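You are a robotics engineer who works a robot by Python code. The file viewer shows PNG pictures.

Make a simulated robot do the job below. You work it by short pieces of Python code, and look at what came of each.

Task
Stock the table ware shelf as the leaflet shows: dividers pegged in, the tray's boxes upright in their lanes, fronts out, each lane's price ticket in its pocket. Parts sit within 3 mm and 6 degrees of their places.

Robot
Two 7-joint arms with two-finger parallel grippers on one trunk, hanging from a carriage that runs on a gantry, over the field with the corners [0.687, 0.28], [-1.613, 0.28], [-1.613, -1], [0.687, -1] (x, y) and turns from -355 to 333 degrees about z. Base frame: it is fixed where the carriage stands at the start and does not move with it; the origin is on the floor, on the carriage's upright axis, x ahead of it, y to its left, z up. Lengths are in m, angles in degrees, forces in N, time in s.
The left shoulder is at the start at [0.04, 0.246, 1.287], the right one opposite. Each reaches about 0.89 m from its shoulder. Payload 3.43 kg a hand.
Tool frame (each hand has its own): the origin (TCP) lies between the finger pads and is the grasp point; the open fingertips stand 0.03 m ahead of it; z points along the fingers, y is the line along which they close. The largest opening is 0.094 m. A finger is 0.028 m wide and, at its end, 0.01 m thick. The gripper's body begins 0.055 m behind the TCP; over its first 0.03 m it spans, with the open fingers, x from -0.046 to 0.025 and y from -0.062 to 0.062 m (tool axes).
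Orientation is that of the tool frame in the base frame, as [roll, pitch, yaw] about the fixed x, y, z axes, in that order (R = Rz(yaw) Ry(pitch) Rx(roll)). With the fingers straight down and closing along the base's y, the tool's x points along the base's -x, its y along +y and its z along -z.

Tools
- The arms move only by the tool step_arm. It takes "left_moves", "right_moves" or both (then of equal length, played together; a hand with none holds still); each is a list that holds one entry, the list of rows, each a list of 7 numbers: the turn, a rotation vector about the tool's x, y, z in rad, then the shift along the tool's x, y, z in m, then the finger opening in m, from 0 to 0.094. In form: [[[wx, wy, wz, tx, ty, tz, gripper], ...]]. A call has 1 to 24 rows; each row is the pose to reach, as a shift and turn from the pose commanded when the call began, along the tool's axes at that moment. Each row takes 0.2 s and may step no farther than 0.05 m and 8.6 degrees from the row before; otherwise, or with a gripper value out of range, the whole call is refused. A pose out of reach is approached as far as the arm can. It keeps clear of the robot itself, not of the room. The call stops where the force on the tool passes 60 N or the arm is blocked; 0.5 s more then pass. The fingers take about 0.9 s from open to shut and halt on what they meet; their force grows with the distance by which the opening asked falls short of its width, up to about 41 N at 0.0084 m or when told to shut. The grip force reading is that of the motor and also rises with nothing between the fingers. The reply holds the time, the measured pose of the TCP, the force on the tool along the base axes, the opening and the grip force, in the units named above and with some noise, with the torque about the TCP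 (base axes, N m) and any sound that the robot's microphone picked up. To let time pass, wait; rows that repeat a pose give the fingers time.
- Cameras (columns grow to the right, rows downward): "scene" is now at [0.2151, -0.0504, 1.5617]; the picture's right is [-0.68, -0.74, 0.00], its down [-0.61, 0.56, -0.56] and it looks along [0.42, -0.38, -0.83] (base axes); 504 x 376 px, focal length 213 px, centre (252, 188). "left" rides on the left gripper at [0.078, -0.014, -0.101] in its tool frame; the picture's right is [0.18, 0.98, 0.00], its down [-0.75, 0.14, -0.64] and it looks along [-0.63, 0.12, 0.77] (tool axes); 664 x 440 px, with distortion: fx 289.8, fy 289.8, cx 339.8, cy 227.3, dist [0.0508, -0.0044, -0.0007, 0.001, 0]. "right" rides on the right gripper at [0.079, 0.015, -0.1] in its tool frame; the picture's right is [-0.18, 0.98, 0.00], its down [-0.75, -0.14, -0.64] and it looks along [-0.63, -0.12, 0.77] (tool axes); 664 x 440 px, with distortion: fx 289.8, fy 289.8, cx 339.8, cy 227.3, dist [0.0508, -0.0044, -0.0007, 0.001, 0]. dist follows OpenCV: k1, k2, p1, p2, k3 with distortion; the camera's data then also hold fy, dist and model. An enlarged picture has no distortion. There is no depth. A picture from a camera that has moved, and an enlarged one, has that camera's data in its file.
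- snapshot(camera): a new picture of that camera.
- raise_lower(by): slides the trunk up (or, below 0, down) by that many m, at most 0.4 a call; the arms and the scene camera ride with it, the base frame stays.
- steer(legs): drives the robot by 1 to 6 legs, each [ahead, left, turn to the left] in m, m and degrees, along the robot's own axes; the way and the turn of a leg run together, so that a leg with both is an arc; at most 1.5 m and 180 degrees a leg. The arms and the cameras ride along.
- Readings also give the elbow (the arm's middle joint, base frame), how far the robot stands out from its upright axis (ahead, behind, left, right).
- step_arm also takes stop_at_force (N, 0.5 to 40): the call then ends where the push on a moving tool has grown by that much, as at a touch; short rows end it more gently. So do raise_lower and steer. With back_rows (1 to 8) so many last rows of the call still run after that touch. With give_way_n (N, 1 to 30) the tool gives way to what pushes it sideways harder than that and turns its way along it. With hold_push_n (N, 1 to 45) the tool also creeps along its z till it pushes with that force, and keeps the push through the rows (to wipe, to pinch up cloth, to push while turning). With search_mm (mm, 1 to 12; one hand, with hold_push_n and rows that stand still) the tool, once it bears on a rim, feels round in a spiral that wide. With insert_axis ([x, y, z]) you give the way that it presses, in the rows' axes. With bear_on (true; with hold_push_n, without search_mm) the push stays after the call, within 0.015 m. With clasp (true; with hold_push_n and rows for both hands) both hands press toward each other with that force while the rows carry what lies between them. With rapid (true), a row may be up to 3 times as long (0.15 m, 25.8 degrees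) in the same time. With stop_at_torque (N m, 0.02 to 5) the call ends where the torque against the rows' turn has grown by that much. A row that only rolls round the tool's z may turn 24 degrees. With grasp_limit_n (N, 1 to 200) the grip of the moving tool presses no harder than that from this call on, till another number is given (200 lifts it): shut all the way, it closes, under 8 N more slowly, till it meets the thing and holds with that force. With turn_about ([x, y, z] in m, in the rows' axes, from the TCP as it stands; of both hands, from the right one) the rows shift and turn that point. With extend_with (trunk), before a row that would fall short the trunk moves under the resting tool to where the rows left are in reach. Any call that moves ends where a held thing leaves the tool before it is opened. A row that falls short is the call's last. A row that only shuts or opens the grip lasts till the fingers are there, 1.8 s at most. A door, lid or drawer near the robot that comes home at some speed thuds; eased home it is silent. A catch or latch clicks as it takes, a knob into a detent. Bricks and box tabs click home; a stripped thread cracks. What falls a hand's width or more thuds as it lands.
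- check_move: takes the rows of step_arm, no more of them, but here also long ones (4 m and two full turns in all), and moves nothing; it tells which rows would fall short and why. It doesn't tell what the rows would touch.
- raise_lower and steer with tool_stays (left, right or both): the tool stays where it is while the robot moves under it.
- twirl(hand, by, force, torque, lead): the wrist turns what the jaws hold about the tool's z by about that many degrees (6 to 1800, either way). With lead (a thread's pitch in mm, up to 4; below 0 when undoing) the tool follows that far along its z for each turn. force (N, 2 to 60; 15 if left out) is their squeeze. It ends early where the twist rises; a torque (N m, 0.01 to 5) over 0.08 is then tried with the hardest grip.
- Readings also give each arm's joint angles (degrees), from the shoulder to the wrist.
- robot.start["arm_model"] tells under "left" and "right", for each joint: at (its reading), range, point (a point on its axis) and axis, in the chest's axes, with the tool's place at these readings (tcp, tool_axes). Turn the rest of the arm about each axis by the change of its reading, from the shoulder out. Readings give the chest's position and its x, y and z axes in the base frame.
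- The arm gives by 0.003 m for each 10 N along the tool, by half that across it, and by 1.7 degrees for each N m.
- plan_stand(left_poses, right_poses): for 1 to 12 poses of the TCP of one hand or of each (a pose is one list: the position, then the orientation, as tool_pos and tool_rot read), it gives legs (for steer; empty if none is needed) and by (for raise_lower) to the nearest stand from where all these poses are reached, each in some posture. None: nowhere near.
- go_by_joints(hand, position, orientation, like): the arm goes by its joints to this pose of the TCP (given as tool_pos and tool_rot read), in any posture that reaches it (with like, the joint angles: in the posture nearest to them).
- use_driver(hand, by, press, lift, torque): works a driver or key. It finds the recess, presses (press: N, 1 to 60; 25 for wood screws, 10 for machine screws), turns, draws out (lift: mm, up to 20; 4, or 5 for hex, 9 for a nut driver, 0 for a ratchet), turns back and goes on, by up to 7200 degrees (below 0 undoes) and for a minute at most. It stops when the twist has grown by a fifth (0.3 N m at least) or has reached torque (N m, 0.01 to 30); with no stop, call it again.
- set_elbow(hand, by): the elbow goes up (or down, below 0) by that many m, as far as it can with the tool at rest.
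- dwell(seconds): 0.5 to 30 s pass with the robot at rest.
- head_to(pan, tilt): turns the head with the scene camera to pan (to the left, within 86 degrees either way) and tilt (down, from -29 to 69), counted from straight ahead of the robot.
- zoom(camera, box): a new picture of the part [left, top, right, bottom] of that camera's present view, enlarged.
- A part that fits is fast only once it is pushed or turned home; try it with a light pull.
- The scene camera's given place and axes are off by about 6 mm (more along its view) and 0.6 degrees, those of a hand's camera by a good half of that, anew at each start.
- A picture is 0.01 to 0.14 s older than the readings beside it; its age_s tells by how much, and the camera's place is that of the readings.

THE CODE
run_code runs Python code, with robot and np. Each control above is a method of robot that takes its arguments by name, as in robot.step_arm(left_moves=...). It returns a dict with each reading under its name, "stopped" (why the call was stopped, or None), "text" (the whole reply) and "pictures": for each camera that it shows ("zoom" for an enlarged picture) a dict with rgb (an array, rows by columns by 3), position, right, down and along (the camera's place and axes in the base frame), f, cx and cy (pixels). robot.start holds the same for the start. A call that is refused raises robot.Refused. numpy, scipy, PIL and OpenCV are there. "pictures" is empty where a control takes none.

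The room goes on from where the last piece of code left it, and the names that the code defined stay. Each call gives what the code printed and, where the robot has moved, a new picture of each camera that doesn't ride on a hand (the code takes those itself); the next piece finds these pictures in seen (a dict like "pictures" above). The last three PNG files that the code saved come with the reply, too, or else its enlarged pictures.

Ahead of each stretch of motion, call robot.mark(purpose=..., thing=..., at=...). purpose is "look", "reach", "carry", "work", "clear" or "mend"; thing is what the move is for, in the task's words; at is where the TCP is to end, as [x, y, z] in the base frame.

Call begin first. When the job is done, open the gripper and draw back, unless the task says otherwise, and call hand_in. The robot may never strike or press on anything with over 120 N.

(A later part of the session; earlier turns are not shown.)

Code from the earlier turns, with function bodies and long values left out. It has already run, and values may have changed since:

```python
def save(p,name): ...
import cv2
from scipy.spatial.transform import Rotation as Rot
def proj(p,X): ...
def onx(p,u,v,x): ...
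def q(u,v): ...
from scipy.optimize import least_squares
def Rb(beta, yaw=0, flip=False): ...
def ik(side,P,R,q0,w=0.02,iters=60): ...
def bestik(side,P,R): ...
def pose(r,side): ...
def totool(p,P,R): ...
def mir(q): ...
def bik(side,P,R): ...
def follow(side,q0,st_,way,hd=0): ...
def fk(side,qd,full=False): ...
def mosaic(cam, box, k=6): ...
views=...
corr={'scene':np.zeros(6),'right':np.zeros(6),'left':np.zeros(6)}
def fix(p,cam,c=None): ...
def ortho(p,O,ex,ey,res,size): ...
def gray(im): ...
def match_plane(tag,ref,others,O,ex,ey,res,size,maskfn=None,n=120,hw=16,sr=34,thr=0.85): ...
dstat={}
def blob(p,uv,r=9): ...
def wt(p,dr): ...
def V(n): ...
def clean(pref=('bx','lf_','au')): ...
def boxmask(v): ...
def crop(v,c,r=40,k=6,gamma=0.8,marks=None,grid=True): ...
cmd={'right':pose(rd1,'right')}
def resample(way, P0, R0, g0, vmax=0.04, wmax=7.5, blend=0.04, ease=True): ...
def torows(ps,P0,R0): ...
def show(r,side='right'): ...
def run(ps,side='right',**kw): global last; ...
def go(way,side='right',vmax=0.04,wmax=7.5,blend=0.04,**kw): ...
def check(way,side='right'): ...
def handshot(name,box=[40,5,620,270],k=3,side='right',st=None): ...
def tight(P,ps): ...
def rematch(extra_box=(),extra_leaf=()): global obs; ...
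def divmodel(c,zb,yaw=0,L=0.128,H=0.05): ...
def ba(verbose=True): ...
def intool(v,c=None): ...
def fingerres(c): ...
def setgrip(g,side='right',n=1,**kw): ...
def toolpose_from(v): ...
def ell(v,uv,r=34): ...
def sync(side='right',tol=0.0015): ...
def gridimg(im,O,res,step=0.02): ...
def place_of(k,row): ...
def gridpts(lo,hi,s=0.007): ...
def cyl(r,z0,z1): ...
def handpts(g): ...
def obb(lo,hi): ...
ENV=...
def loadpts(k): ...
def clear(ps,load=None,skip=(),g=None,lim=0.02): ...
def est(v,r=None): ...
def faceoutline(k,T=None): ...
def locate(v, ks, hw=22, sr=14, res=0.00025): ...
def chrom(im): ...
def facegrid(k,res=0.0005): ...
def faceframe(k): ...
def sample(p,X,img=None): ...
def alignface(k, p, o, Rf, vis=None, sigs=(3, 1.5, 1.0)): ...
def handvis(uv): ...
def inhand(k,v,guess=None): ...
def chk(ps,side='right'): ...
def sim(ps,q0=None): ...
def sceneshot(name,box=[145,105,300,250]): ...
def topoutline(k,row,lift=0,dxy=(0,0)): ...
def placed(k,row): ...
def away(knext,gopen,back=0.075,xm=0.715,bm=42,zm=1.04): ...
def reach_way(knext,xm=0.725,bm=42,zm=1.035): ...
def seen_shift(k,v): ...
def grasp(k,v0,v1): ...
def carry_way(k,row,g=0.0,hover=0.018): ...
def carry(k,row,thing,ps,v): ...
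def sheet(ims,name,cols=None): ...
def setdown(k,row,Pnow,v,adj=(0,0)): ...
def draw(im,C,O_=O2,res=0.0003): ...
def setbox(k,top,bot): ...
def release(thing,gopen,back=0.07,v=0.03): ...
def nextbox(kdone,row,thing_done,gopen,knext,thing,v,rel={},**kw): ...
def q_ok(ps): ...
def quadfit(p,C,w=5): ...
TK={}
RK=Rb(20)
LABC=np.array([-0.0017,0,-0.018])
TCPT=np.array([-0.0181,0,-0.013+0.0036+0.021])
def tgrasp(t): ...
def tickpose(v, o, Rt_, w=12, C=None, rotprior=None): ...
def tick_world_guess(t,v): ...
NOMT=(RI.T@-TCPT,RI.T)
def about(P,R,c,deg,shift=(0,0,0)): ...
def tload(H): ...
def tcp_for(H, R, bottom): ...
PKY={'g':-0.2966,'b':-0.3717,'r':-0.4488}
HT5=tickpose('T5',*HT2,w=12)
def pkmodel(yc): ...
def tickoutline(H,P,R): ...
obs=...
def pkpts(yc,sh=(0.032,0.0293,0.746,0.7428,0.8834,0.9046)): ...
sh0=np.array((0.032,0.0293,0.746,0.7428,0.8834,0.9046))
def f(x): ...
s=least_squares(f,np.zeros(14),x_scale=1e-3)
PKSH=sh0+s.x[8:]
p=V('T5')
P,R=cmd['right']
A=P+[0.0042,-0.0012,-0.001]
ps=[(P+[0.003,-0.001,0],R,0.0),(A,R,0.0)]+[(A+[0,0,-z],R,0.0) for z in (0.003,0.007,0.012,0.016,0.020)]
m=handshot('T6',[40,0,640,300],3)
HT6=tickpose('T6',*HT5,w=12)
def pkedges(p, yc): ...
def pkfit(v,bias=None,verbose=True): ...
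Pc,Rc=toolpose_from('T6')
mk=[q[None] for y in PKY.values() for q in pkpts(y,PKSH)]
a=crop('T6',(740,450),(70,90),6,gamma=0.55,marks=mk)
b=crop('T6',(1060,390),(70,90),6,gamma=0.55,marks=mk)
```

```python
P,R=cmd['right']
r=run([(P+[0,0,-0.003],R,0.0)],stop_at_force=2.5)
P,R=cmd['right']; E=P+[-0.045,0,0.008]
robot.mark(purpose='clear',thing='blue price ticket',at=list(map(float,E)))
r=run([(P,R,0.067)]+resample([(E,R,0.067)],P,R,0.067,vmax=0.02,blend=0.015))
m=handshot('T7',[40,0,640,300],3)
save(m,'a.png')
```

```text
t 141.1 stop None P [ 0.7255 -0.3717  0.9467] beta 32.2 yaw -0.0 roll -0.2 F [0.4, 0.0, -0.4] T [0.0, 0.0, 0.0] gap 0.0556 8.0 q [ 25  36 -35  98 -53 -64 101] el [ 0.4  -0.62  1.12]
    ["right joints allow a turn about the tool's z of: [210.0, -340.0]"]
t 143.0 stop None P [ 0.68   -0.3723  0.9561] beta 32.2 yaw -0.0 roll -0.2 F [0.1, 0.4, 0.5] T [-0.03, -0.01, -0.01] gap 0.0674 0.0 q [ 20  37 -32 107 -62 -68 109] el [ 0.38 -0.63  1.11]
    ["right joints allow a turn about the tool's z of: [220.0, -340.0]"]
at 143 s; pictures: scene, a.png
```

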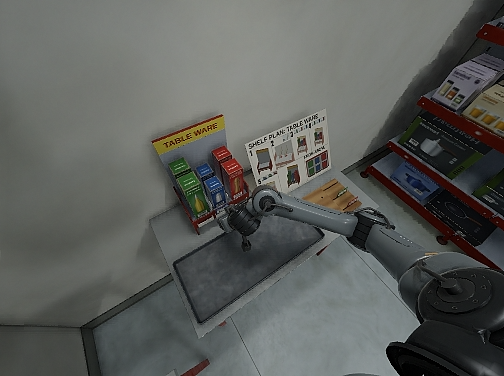

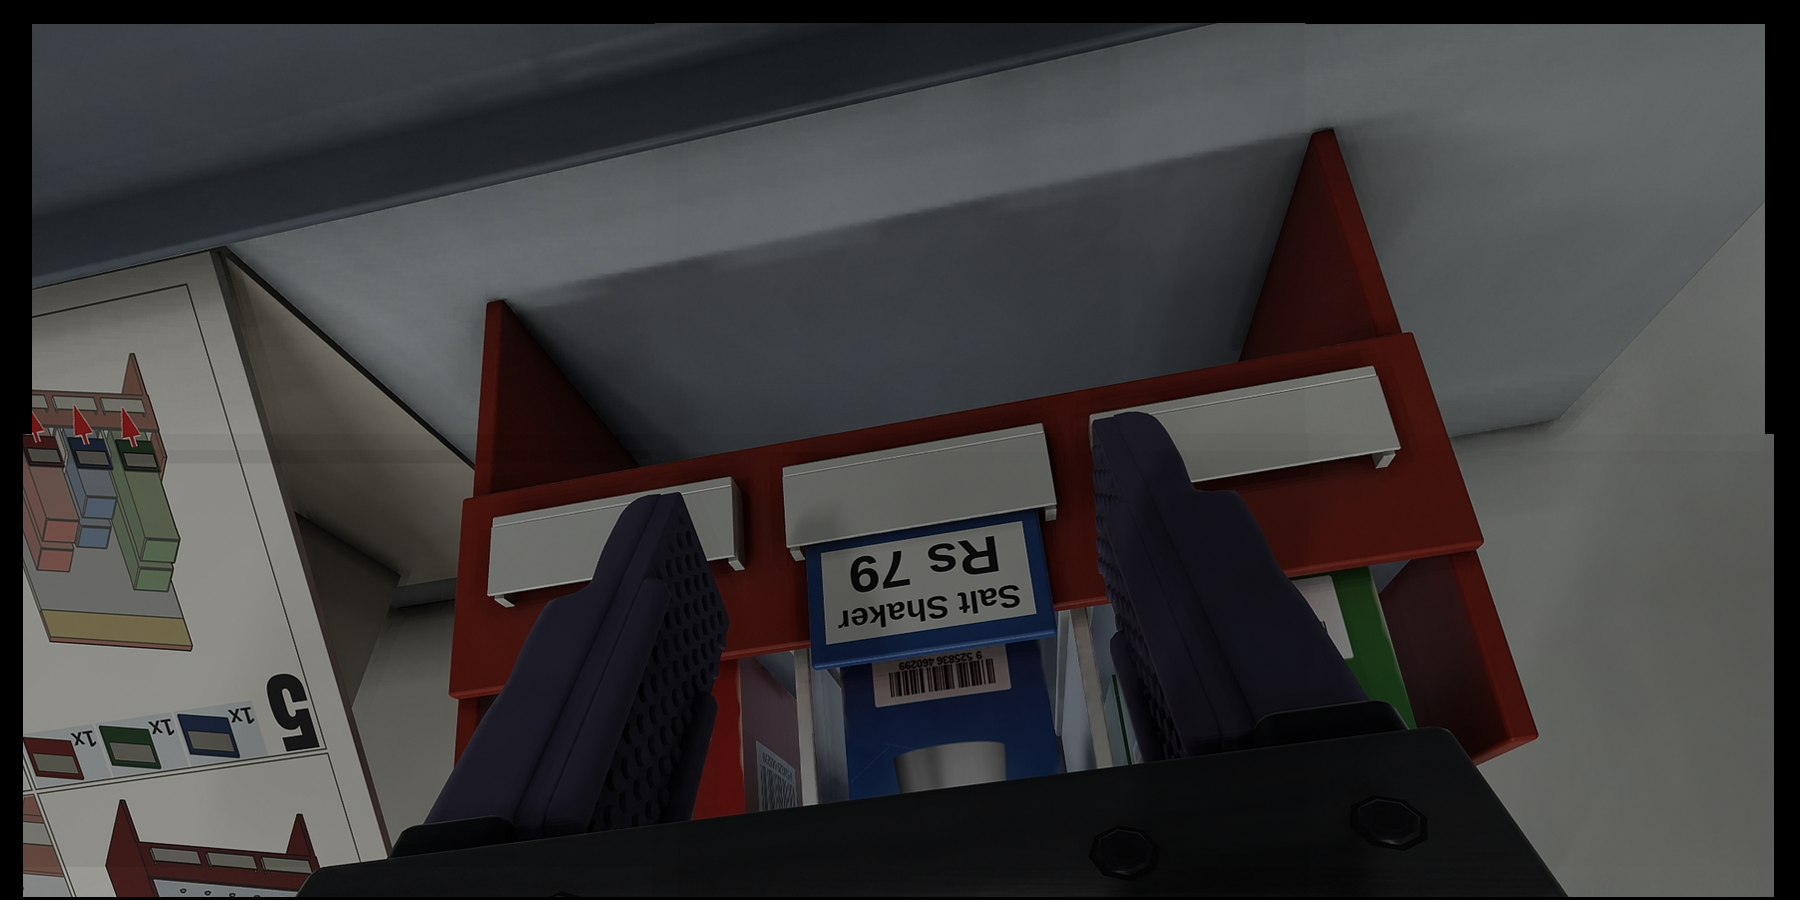

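```python
def seated(v,t,w=12):
    Pc,Rc=toolpose_from(v)
    o,Rr=tickpose(v,Rc.T@(np.array([0.7485,PKY[t],0.936])-Pc),Rc.T,w=w)
    print('   ticket',t,'top middle',(Rc@o+Pc).round(4),'foot',(Rc@(o+Rr@[0,0,-.05])+Pc).round(4),'turn',Rot.from_matrix(Rc@Rr).as_rotvec(degrees=True).round(2))
    return o,Rr
dstat['T7']=pkfit('T7',bias=dstat['T5'])
H=seated('T7','b'); Pc,Rc=toolpose_from('T7')
mk=[q[None] for y in PKY.values() for q in pkpts(y,PKSH)]+[tickoutline(H,Pc,Rc)]
sheet([crop('T7',(930,550),(170,135),4,gamma=0.6,marks=mk)],'a.png')
ENV['tb']=(np.array([0.7485,PKY['b'],0.911]),np.eye(3),np.array([0.0015,0.028,0.025]))
G=tgrasp('g'); Hg=G+[-0.008,0,0.04]; P,R=cmd['right']
way=[(P+[-0.03,-0.04,0.005],R,0.072),(Hg+[0.005,0.06,0.018],RK,0.072),(Hg,RK,0.072)]
ps=resample(way,P,R,0.067,vmax=0.042,blend=0.05); chk(ps); clear(ps)
```

```text
pkfit T7 113 [ 0.72  2.8  -1.36 18.09 -0.61 -2.05] res 0.11 0
   TCP in ticket frame mm [-64.9   0.1  21.4] ticket turn vs nominal grip [0.17 3.73 0.14] res px 0.06
   ticket b top middle [ 0.7463 -0.372   0.9369] foot [ 0.7478 -0.372   0.8869] turn [ 0.05 -1.77  0.04]
    14 every row is in reach
   clear 14 {}
at 143 s; pictures: scene, a.png
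```

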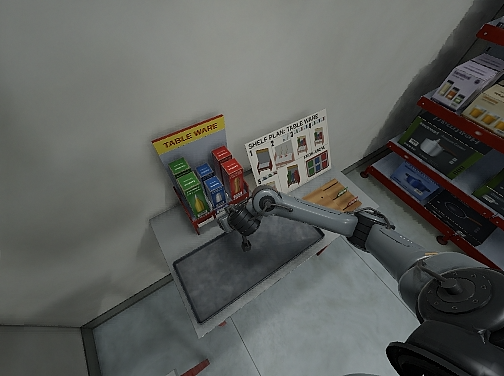

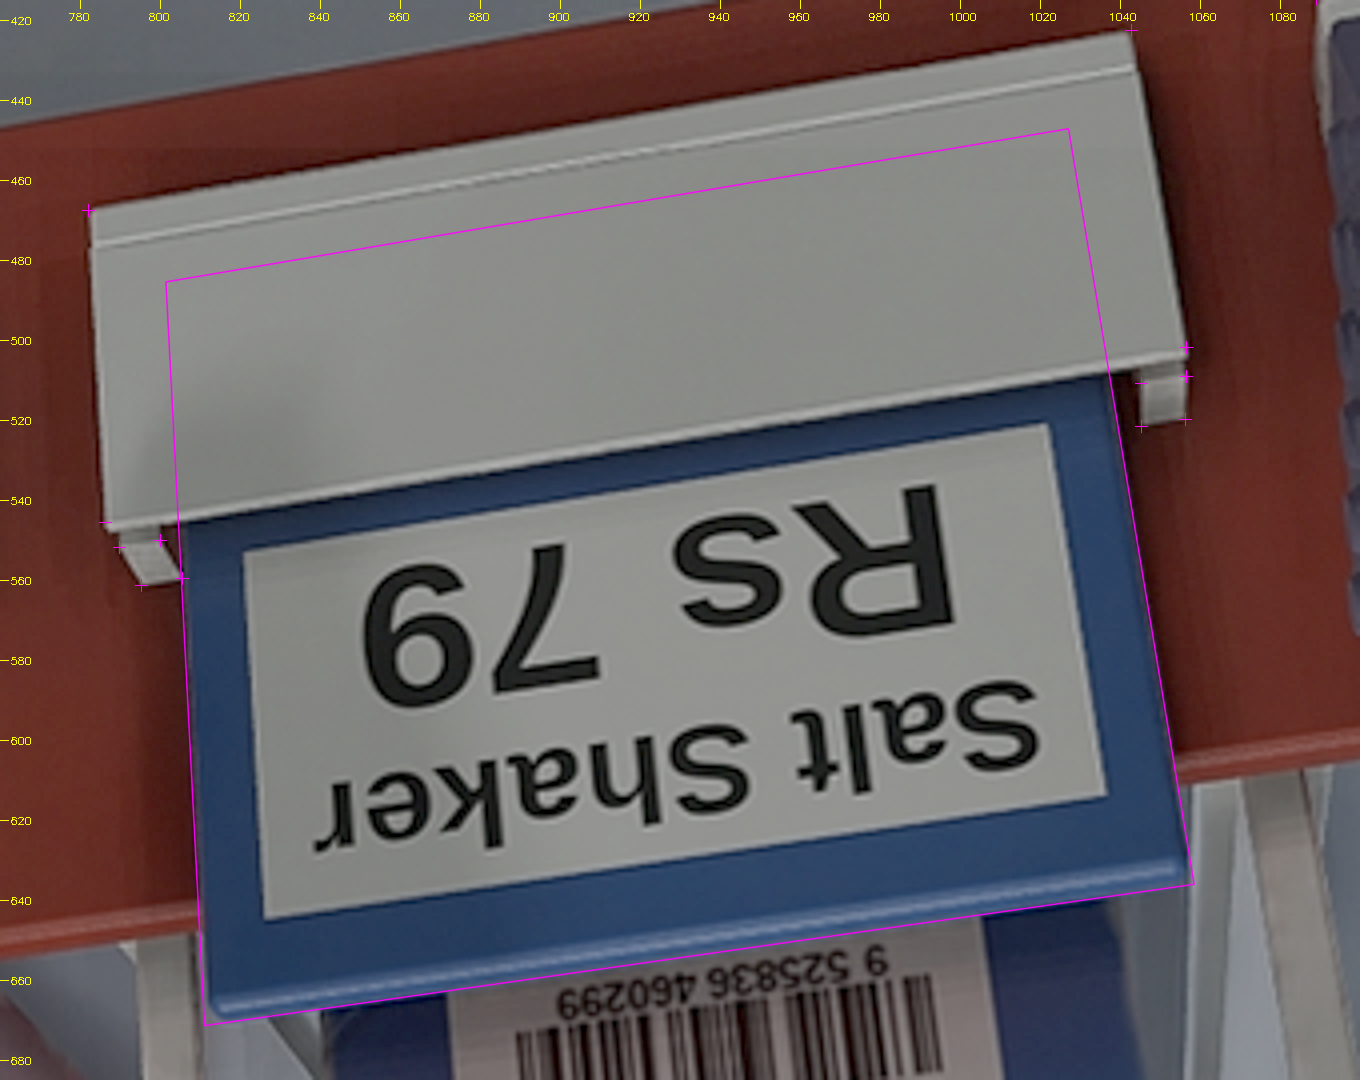

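```python
robot.mark(purpose='reach',thing='green price ticket',at=list(map(float,G)))
r=run(ps)
m=handshot('T8',[40,0,640,300],3)
Pc,Rc=toolpose_from('T8')
Hw=tickpose('T8',*tick_world_guess('g','T8'),rotprior=0.5)
print('top middle',Rc@Hw[0]+Pc,'label',Rc@(Hw[0]+Hw[1]@LABC)+Pc,TK['g'],Rot.from_matrix(Rc@Hw[1]).as_rotvec(degrees=True),'tool',Pc,'cmd',cmd['right'][0])
save(m,'a.png')
sheet([crop('T8',TK['g'],(200,130),3,gamma=0.6,marks=[tickoutline(Hw,Pc,Rc)])],'b.png')
```

```text
t 146.3 stop None P [ 0.5504 -0.8829  0.9092] beta 19.9 yaw -0.0 roll -0.1 F [-0.2, -0.1, 0.1] T [-0.02, 0.0, -0.01] gap 0.0717 0.0 q [-27 100 -38  81  -5  12 106] el [ 0.32 -0.79  1.4 ]
    ["right joints allow a turn about the tool's z of: [70.0, -300.0]"]
   TCP in ticket frame mm [-30.1   0.4  50.9] ticket turn vs nominal grip [-0.02 -0.18  0.09] res px 0.15
top middle [ 0.5778 -0.8832  0.8551] label [ 0.5743 -0.8833  0.8374] [ 0.5723 -0.8828  0.8375] [-0.1302  5.6593 -0.0911] tool [ 0.5529 -0.8827  0.9088] cmd [ 0.5509 -0.8828  0.9086]
at 146 s; pictures: scene, a.png, b.png
```

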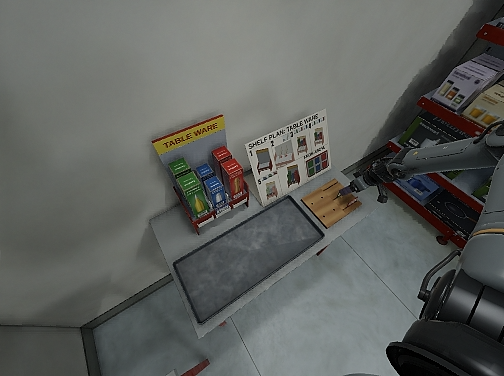

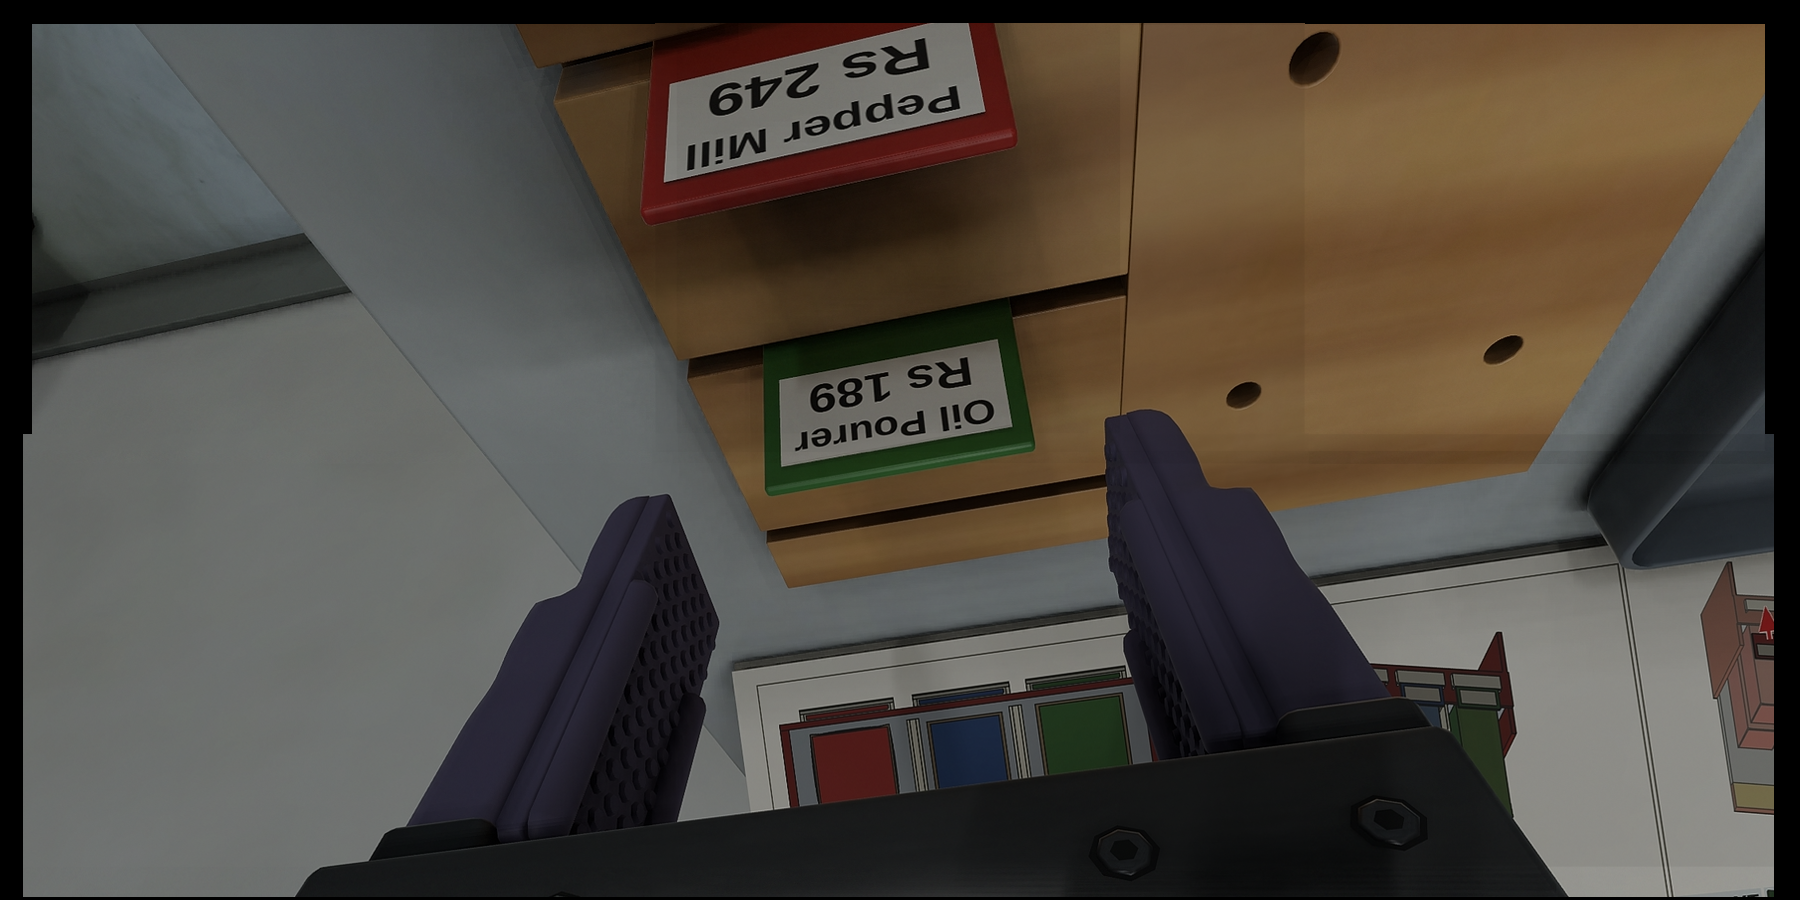

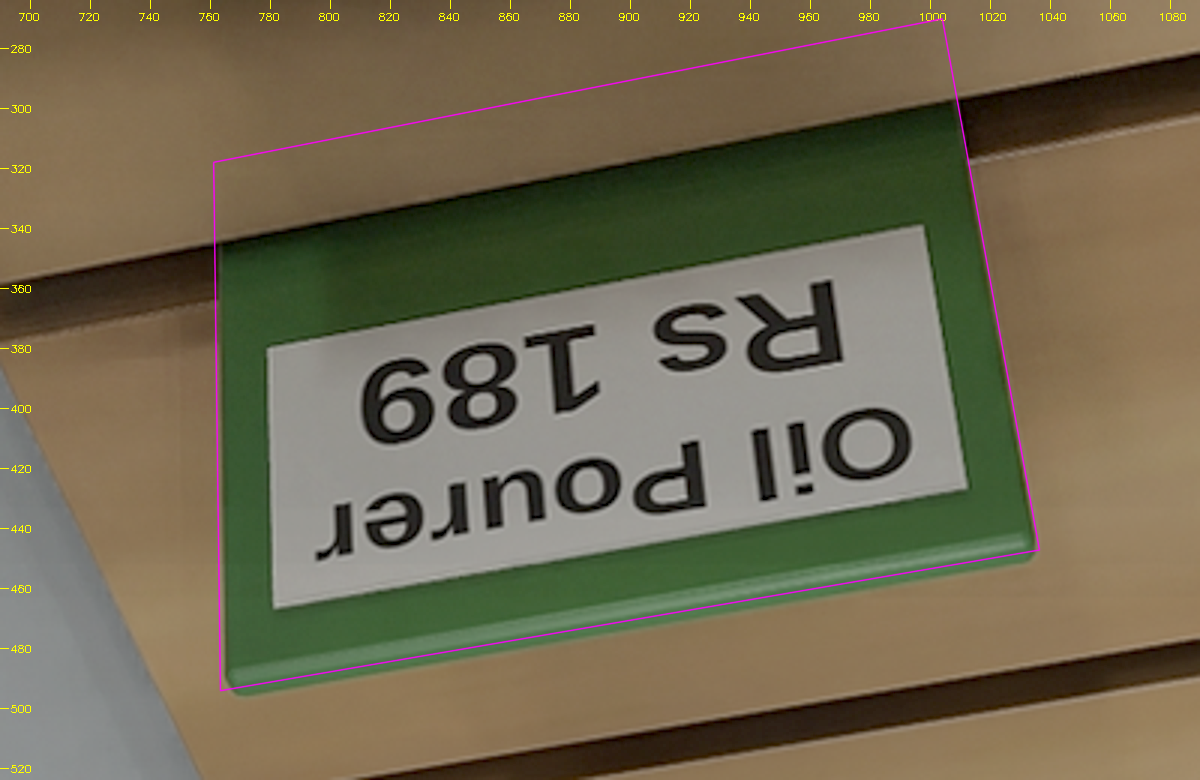

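```python
P,R=cmd['right']
Gn=P+R@(Hw[0]+Hw[1]@(TCPT+[0.0005,0,0])); print(Gn)
ps=resample([(Gn+[-0.002,0,0.012],R,0.068),(Gn,R,0.066)],P,R,0.072,vmax=0.014,blend=0.01); chk(ps); clear(ps,skip=('tg',))
r=run(ps)
m=handshot('T9',[40,0,640,300],3); H9=tickpose('T9',*NOMT,w=14)
off=H9[1].T@-H9[0]-TCPT
if abs(off[1])<0.002 and abs(off[0])<0.0025 and abs(off[2])<0.0025:
    r=setgrip(0.0,grasp_limit_n=12)
    m=handshot('T10',[40,0,640,300],3); H10=tickpose('T10',*NOMT,w=14)
save(m,'a.png')
```

```text
[ 0.5596 -0.8832  0.8682]
    4 every row is in reach
   clear 4 {('hand', 'rack'): (0.0193, 3)}
t 147.9 stop None P [ 0.5616 -0.8834  0.8671] beta 19.9 yaw 0.0 roll -0.0 F [0.0, -0.7, 0.3] T [0.0, 0.02, 0.02] gap 0.0685 0.1 q [-24  86 -27  73 -20  10  91] el [ 0.29 -0.79  1.33]
    ["right joints allow a turn about the tool's z of: [360.0, -260.0]"]
   TCP in ticket frame mm [-16.4   0.6  11. ] ticket turn vs nominal grip [-0.15  0.02  0.02] res px 0.04
t 149.3 stop None P [ 0.5615 -0.8834  0.8673] beta 19.9 yaw -0.1 roll 0.1 F [0.2, 0.3, -0.2] T [0.02, 0.02, 0.0] gap 0.0554 7.6 q [-24  86 -27  73 -20  10  91] el [ 0.29 -0.79  1.33]
    ["right joints allow a turn about the tool's z of: [360.0, -260.0]"]
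   TCP in ticket frame mm [-16.8  -0.2  10.9] ticket turn vs nominal grip [-0.32  0.8  -0.1 ] res px 0.02
at 149 s; pictures: scene, a.png
```

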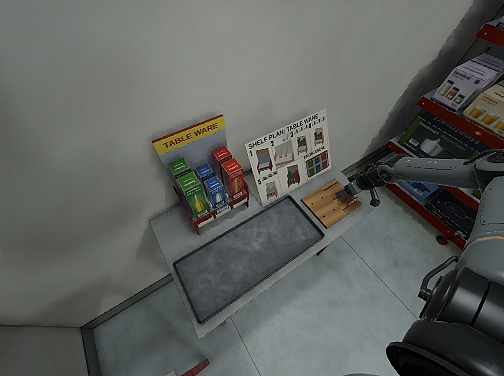

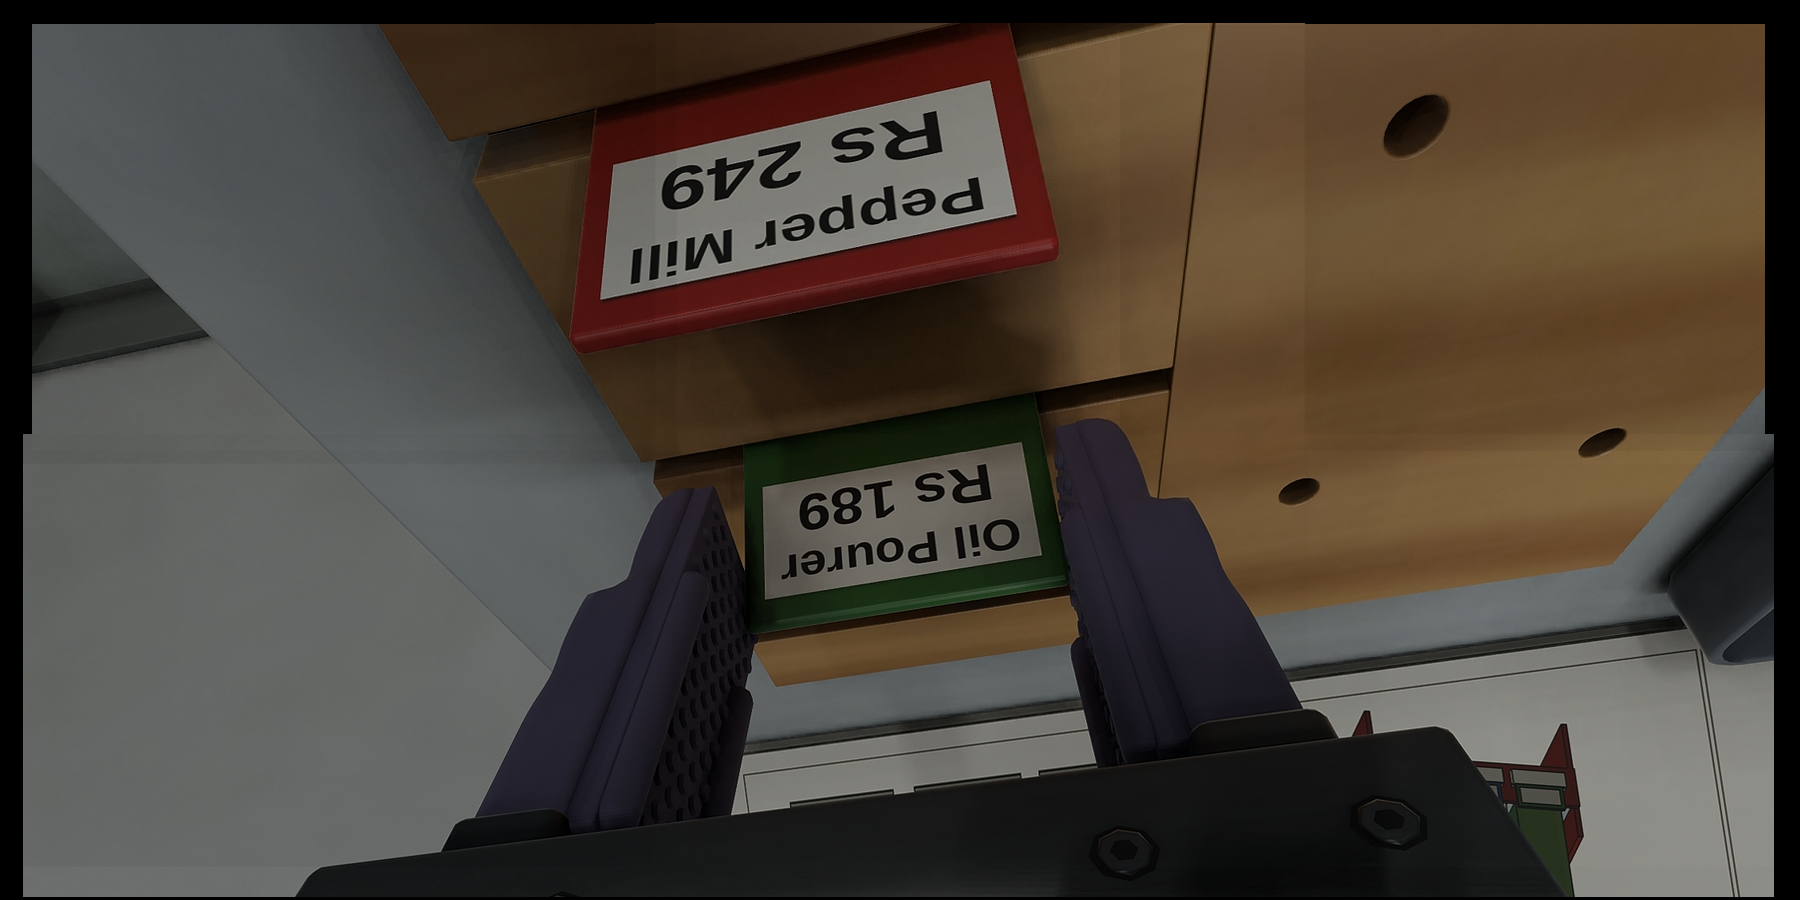

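```python
def beta_up(H): z=H[1].T@np.array([0,0,1.]); return np.degrees(np.arctan2(z[0],-z[2]))
bg=beta_up(H10); R1=Rb(bg); print(bg)
P,R=cmd['right']; up=R@H10[1][:,2]; print(up)
Hv=tcp_for(H10,R1,(0.7415,PKY['g']-0.001,0.914)); print(Hv)
ENV.pop('tg',None)
ps0=resample([(P+up*0.03,R,0.0)],P,R,0.0,vmax=0.011,blend=0.0)
way=[(P+[0.015,0.03,0.085],Rb(23),0.0),(np.array([0.675,-0.45,0.99]),R1,0.0),(Hv+[-0.028,-0.012,0.008],R1,0.0),(Hv,R1,0.0)]
ps=ps0[:-1]+resample(way,*ps0[-2][:2],0.0,vmax=0.038,blend=0.04)
print(np.array([p[0] for p in ps]).round(3))
chk(ps); clear(ps,tload(H10),g=0.056)
Fin=tcp_for(H10,R1,(0.7479,PKY['g'],0.8925)); print(Fin); clear([(Fin,R1,0.060)],None,lim=0.012)
chk([(Hv,R1,0.),(Fin,R1,0.)])
```

```text
26.496635923219895
[0.1131 0.0056 0.9936]
[ 0.7247 -0.2975  0.9749]
[[ 0.561 -0.883  0.878]
 [ 0.562 -0.883  0.888]
 [ 0.565 -0.876  0.903]
 [ 0.571 -0.861  0.936]
 [ 0.579 -0.836  0.955]
 [ 0.588 -0.8    0.958]
 [ 0.597 -0.764  0.961]
 [ 0.606 -0.728  0.965]
 [ 0.615 -0.692  0.968]
 [ 0.624 -0.657  0.971]
 [ 0.632 -0.621  0.974]
 [ 0.641 -0.585  0.978]
 [ 0.65  -0.549  0.981]
 [ 0.659 -0.513  0.984]
 [ 0.668 -0.478  0.987]
 [ 0.676 -0.442  0.989]
 [ 0.682 -0.405  0.988]
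 [ 0.688 -0.368  0.986]
 [ 0.693 -0.332  0.984]
 [ 0.71  -0.304  0.979]
 [ 0.725 -0.297  0.975]]
    21 every row is in reach
   clear 21 {('load', 'table'): (0.0119, 0), ('load', 'rack'): (-0.0006, 0), ('load', 'pockets'): (0.0088, 20), ('hand', 'wallL'): (0.0062, 20), ('hand', 'div1'): (0.0084, 20), ('hand', 'g1'): (0.0097, 20), ('hand', 'b2'): (0.0162, 20), ('hand', 'tb'): (0.0171, 20), ('load', 'deck'): (0.0079, 20), ('load', 'lip'): (0.0079, 20), ('load', 'wallL'): (0.0186, 20), ('load', 'div1'): (0.0189, 20), ('load', 'g1'): (0.0172, 20), ('load', 'tb'): (0.0185, 20)}
[ 0.7311 -0.2965  0.9534]
   clear 1 {('hand', 'deck'): (0.0092, 0), ('hand', 'lip'): (0.0008, 0), ('hand', 'wallL'): (0.0014, 0), ('hand', 'div1'): (0.002, 0), ('hand', 'g1'): (0.0038, 0), ('hand', 'b2'): (0.0115, 0), ('hand', 'tb'): (0.0072, 0)}
    2 every row is in reach
at 149 s; pictures: scene
```

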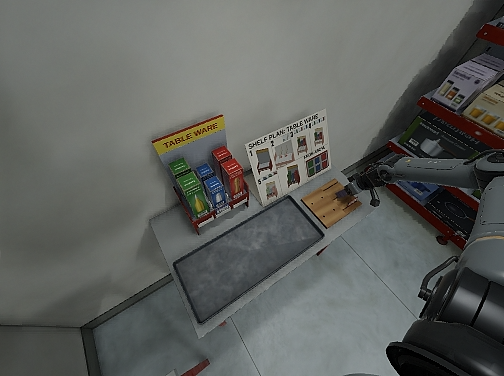

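```python
robot.mark(purpose='carry',thing='green price ticket',at=list(map(float,Fin)))
r=run(ps)
m=handshot('T11',[40,0,640,300],3)
H11=tickpose('T11',*H10,w=12)
save(m,'a.png')
```

```text
t 154.9 stop None P [ 0.726  -0.2971  0.9722] beta 26.4 yaw -0.1 roll -0.3 F [-0.1, 1.1, -0.3] T [0.0, 0.01, 0.03] gap 0.0554 8.1 q [ 57  32 -69  90 -74 -50 141] el [ 0.5  -0.57  1.21]
    ["right joints allow a turn about the tool's z of: [220.0, -350.0]"]
   TCP in ticket frame mm [-16.8  -0.1  11. ] ticket turn vs nominal grip [-0.22  0.92  0.04] res px 0.1
at 155 s; pictures: scene, a.png
```

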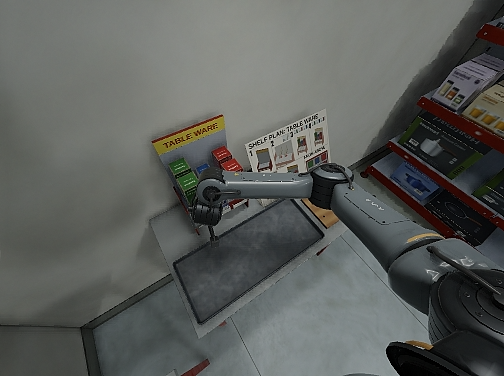

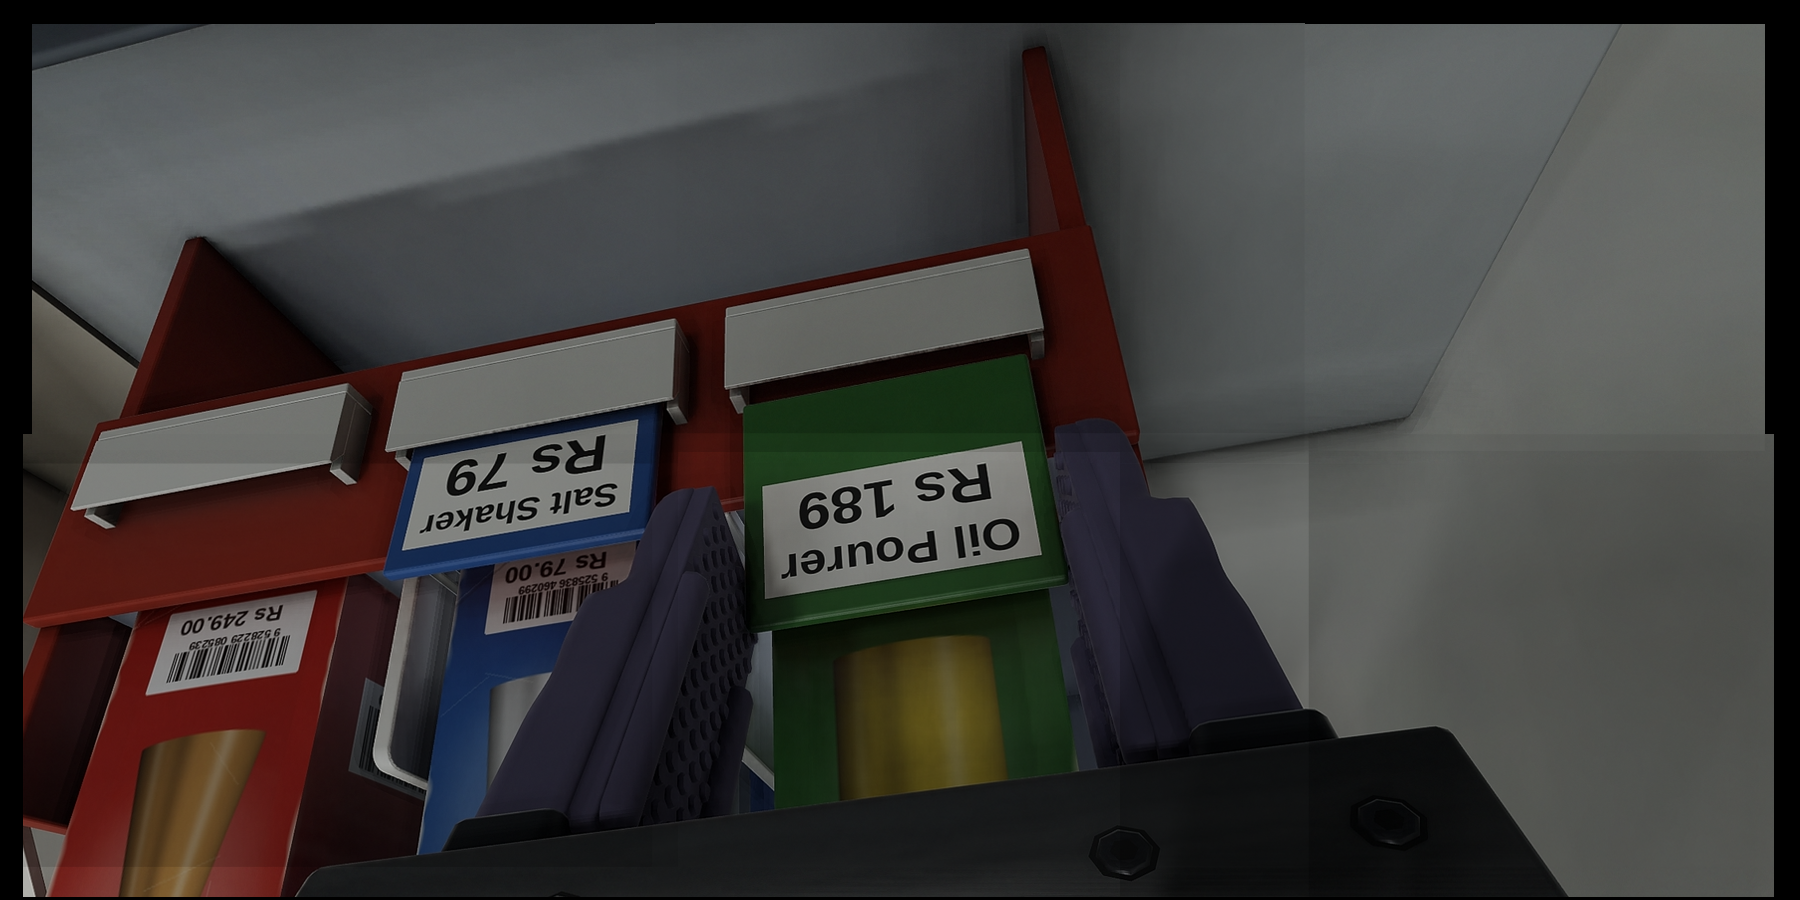

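```python
def pkobs(v,d):
    raw=views[v][0]; g=cv2.GaussianBlur(np.asarray(raw['rgb']).astype(np.float32)[...,1],(0,0),0.8)
    p=fix(raw,'right',corr['right']+d); X=[];U=[];N=[];K=[]; w=2.5
    for yc in PKY.values():
        for a,b,out in pkedges(p,yc):
            a,b,out=map(np.array,(a,b,out)); n_=max(4,int(np.linalg.norm(b-a)/0.003))
            t=np.diff(proj(p,[a,b]),axis=0)[0]; t/=np.linalg.norm(t); n=np.array([t[1],-t[0]]); n*=np.sign(n@np.diff(proj(p,[a,a+out*.001]),axis=0)[0])
            kind=0 if out[2]<0 else (1 if out[0]>0 else (2 if a[0]<0.744 else 3))
            for s in np.linspace(0,1,n_):
                x=a+(b-a)*s; c=proj(p,x)[0]; rr=np.arange(-w,w,.2); xy=c+rr[:,None]*n-.5
                if not(40<c[0]<1760 and 35<c[1]<880): continue
                vv=cv2.remap(g,xy[None,:,0].astype(np.float32),xy[None,:,1].astype(np.float32),cv2.INTER_LINEAR)[0]
                dd=-np.gradient(cv2.GaussianBlur(vv[None],(0,0),2)[0]); j=np.argmax(dd)
                if dd[j]>1.2 and 1<j<len(rr)-2: X.append(x);U.append(xy[j]+.5);N.append(n);K.append((kind,out[1]))
    return tuple(map(np.array,(X,U,N,K)))
d0={v:pkfit(v,bias=np.zeros(6)) for v in('T5','T6','T7','T11')}
OB={v:pkobs(v,d0[v]) for v in d0}
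def shp(X,K,e):
    X=X.copy(); X[K[:,0]==0,2]+=e[0]; X[(K[:,0]==0)|(K[:,0]==2),0]+=e[1]; X[K[:,0]==2,1]+=e[2]*K[K[:,0]==2,1]; X[K[:,0]==3,1]+=e[3]*K[K[:,0]==3,1]; return X
def f(x):
    out=[x[:4]/0.0005]
    for i,v in enumerate(OB):
        X,U,N,K=OB[v]; e=x[4+6*i:10+6*i]
        out+=[((proj(fix(views[v][0],'right',corr['right']+e),shp(X,K,x[:4]))-U)*N).sum(1)/0.4]
    return np.concatenate(out+[np.r_[x[4+6*i:7+6*i]/0.003,x[7+6*i:10+6*i]/0.001] for i in range(len(OB))])
s=least_squares(f,np.r_[np.zeros(4),np.concatenate(list(d0.values()))],loss='soft_l1',x_scale=1e-3); print((s.x[:4]*1000).round(2)); print((s.x[4:].reshape(-1,6)*1000).round(2)); print(np.median(abs(f(s.x)))*.4)
for i,v in enumerate(OB): dstat[v]=s.x[4+6*i:10+6*i]
PKE=s.x[:4]
for v,H in(('T5',HT5),('T6',HT6),('T11',H11)):
    Pc,Rc=toolpose_from(v); print(v,Pc,tickoutline(H,Pc,Rc)[:4].round(4).tolist())
seated('T7','b'); seated('T11','b')
mk=[q[None] for y in PKY.values() for q in pkpts(y,PKSH)]+[tickoutline(H11,Pc,Rc)]
a=crop('T11',(740,370),(70,90),6,gamma=0.55,marks=mk); b=crop('T11',(1040,310),(70,90),6,gamma=0.55,marks=mk)
sheet([a,b],'a.png'); sheet([crop('T11',(350,440),(60,70),8,gamma=0.55),crop('T11',(680,380),(60,70),8,gamma=0.55)],'b.png')
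```

```text
pkfit T5 116 [ 2.37  2.24  1.07 11.21 -3.59 -2.14] res 0.11 0
   pkfit T6 113 [ 1.19  2.94  1.07 16.13 -4.7  -2.05] res 0.1 4
   pkfit T7 113 [ 0.79  2.96 -1.33 18.88 -0.88 -2.19] res 0.11 0
   pkfit T11 109 [ 0.17  2.49  0.95 12.91 -2.76 -3.32] res 0.1 0
[ 0.15  0.06 -0.02 -0.05]
[[ 1.98  0.15  0.35 -0.74 -1.91 -0.65]
 [ 0.63  0.26  0.35 -0.05 -1.98  0.05]
 [ 0.19 -0.99 -2.01  0.    1.58  0.11]
 [-0.2   0.23  0.23  0.39 -1.26 -1.95]]
0.10073171148335447
T5 [ 0.7209 -0.3704  0.9705] [[0.7425, -0.3986, 0.9611], [0.7425, -0.3426, 0.9612], [0.7426, -0.3425, 0.9112], [0.7426, -0.3985, 0.9111]]
T6 [ 0.7248 -0.3719  0.9501] [[0.7464, -0.4, 0.9407], [0.7464, -0.344, 0.9408], [0.7466, -0.3439, 0.8908], [0.7466, -0.3999, 0.8907]]
T11 [ 0.7266 -0.2962  0.9732] [[0.7417, -0.3242, 0.9624], [0.7419, -0.2682, 0.9619], [0.7417, -0.2686, 0.9119], [0.7415, -0.3246, 0.9124]]
   TCP in ticket frame mm [-64.9   0.2  21.4] ticket turn vs nominal grip [0.17 3.79 0.15] res px 0.05
   ticket b top middle [ 0.7456 -0.372   0.9369] foot [ 0.748 -0.372  0.887] turn [ 0.04 -2.77  0.03]
   TCP in ticket frame mm [-16.9  75.9  37.1] ticket turn vs nominal grip [ 0.33 -2.46  0.25] res px 0.22
   ticket b top middle [ 0.7455 -0.372   0.9369] foot [ 0.7482 -0.372   0.887 ] turn [ 0.09 -3.1   0.02]
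at 155 s; pictures: a.png, b.png
```

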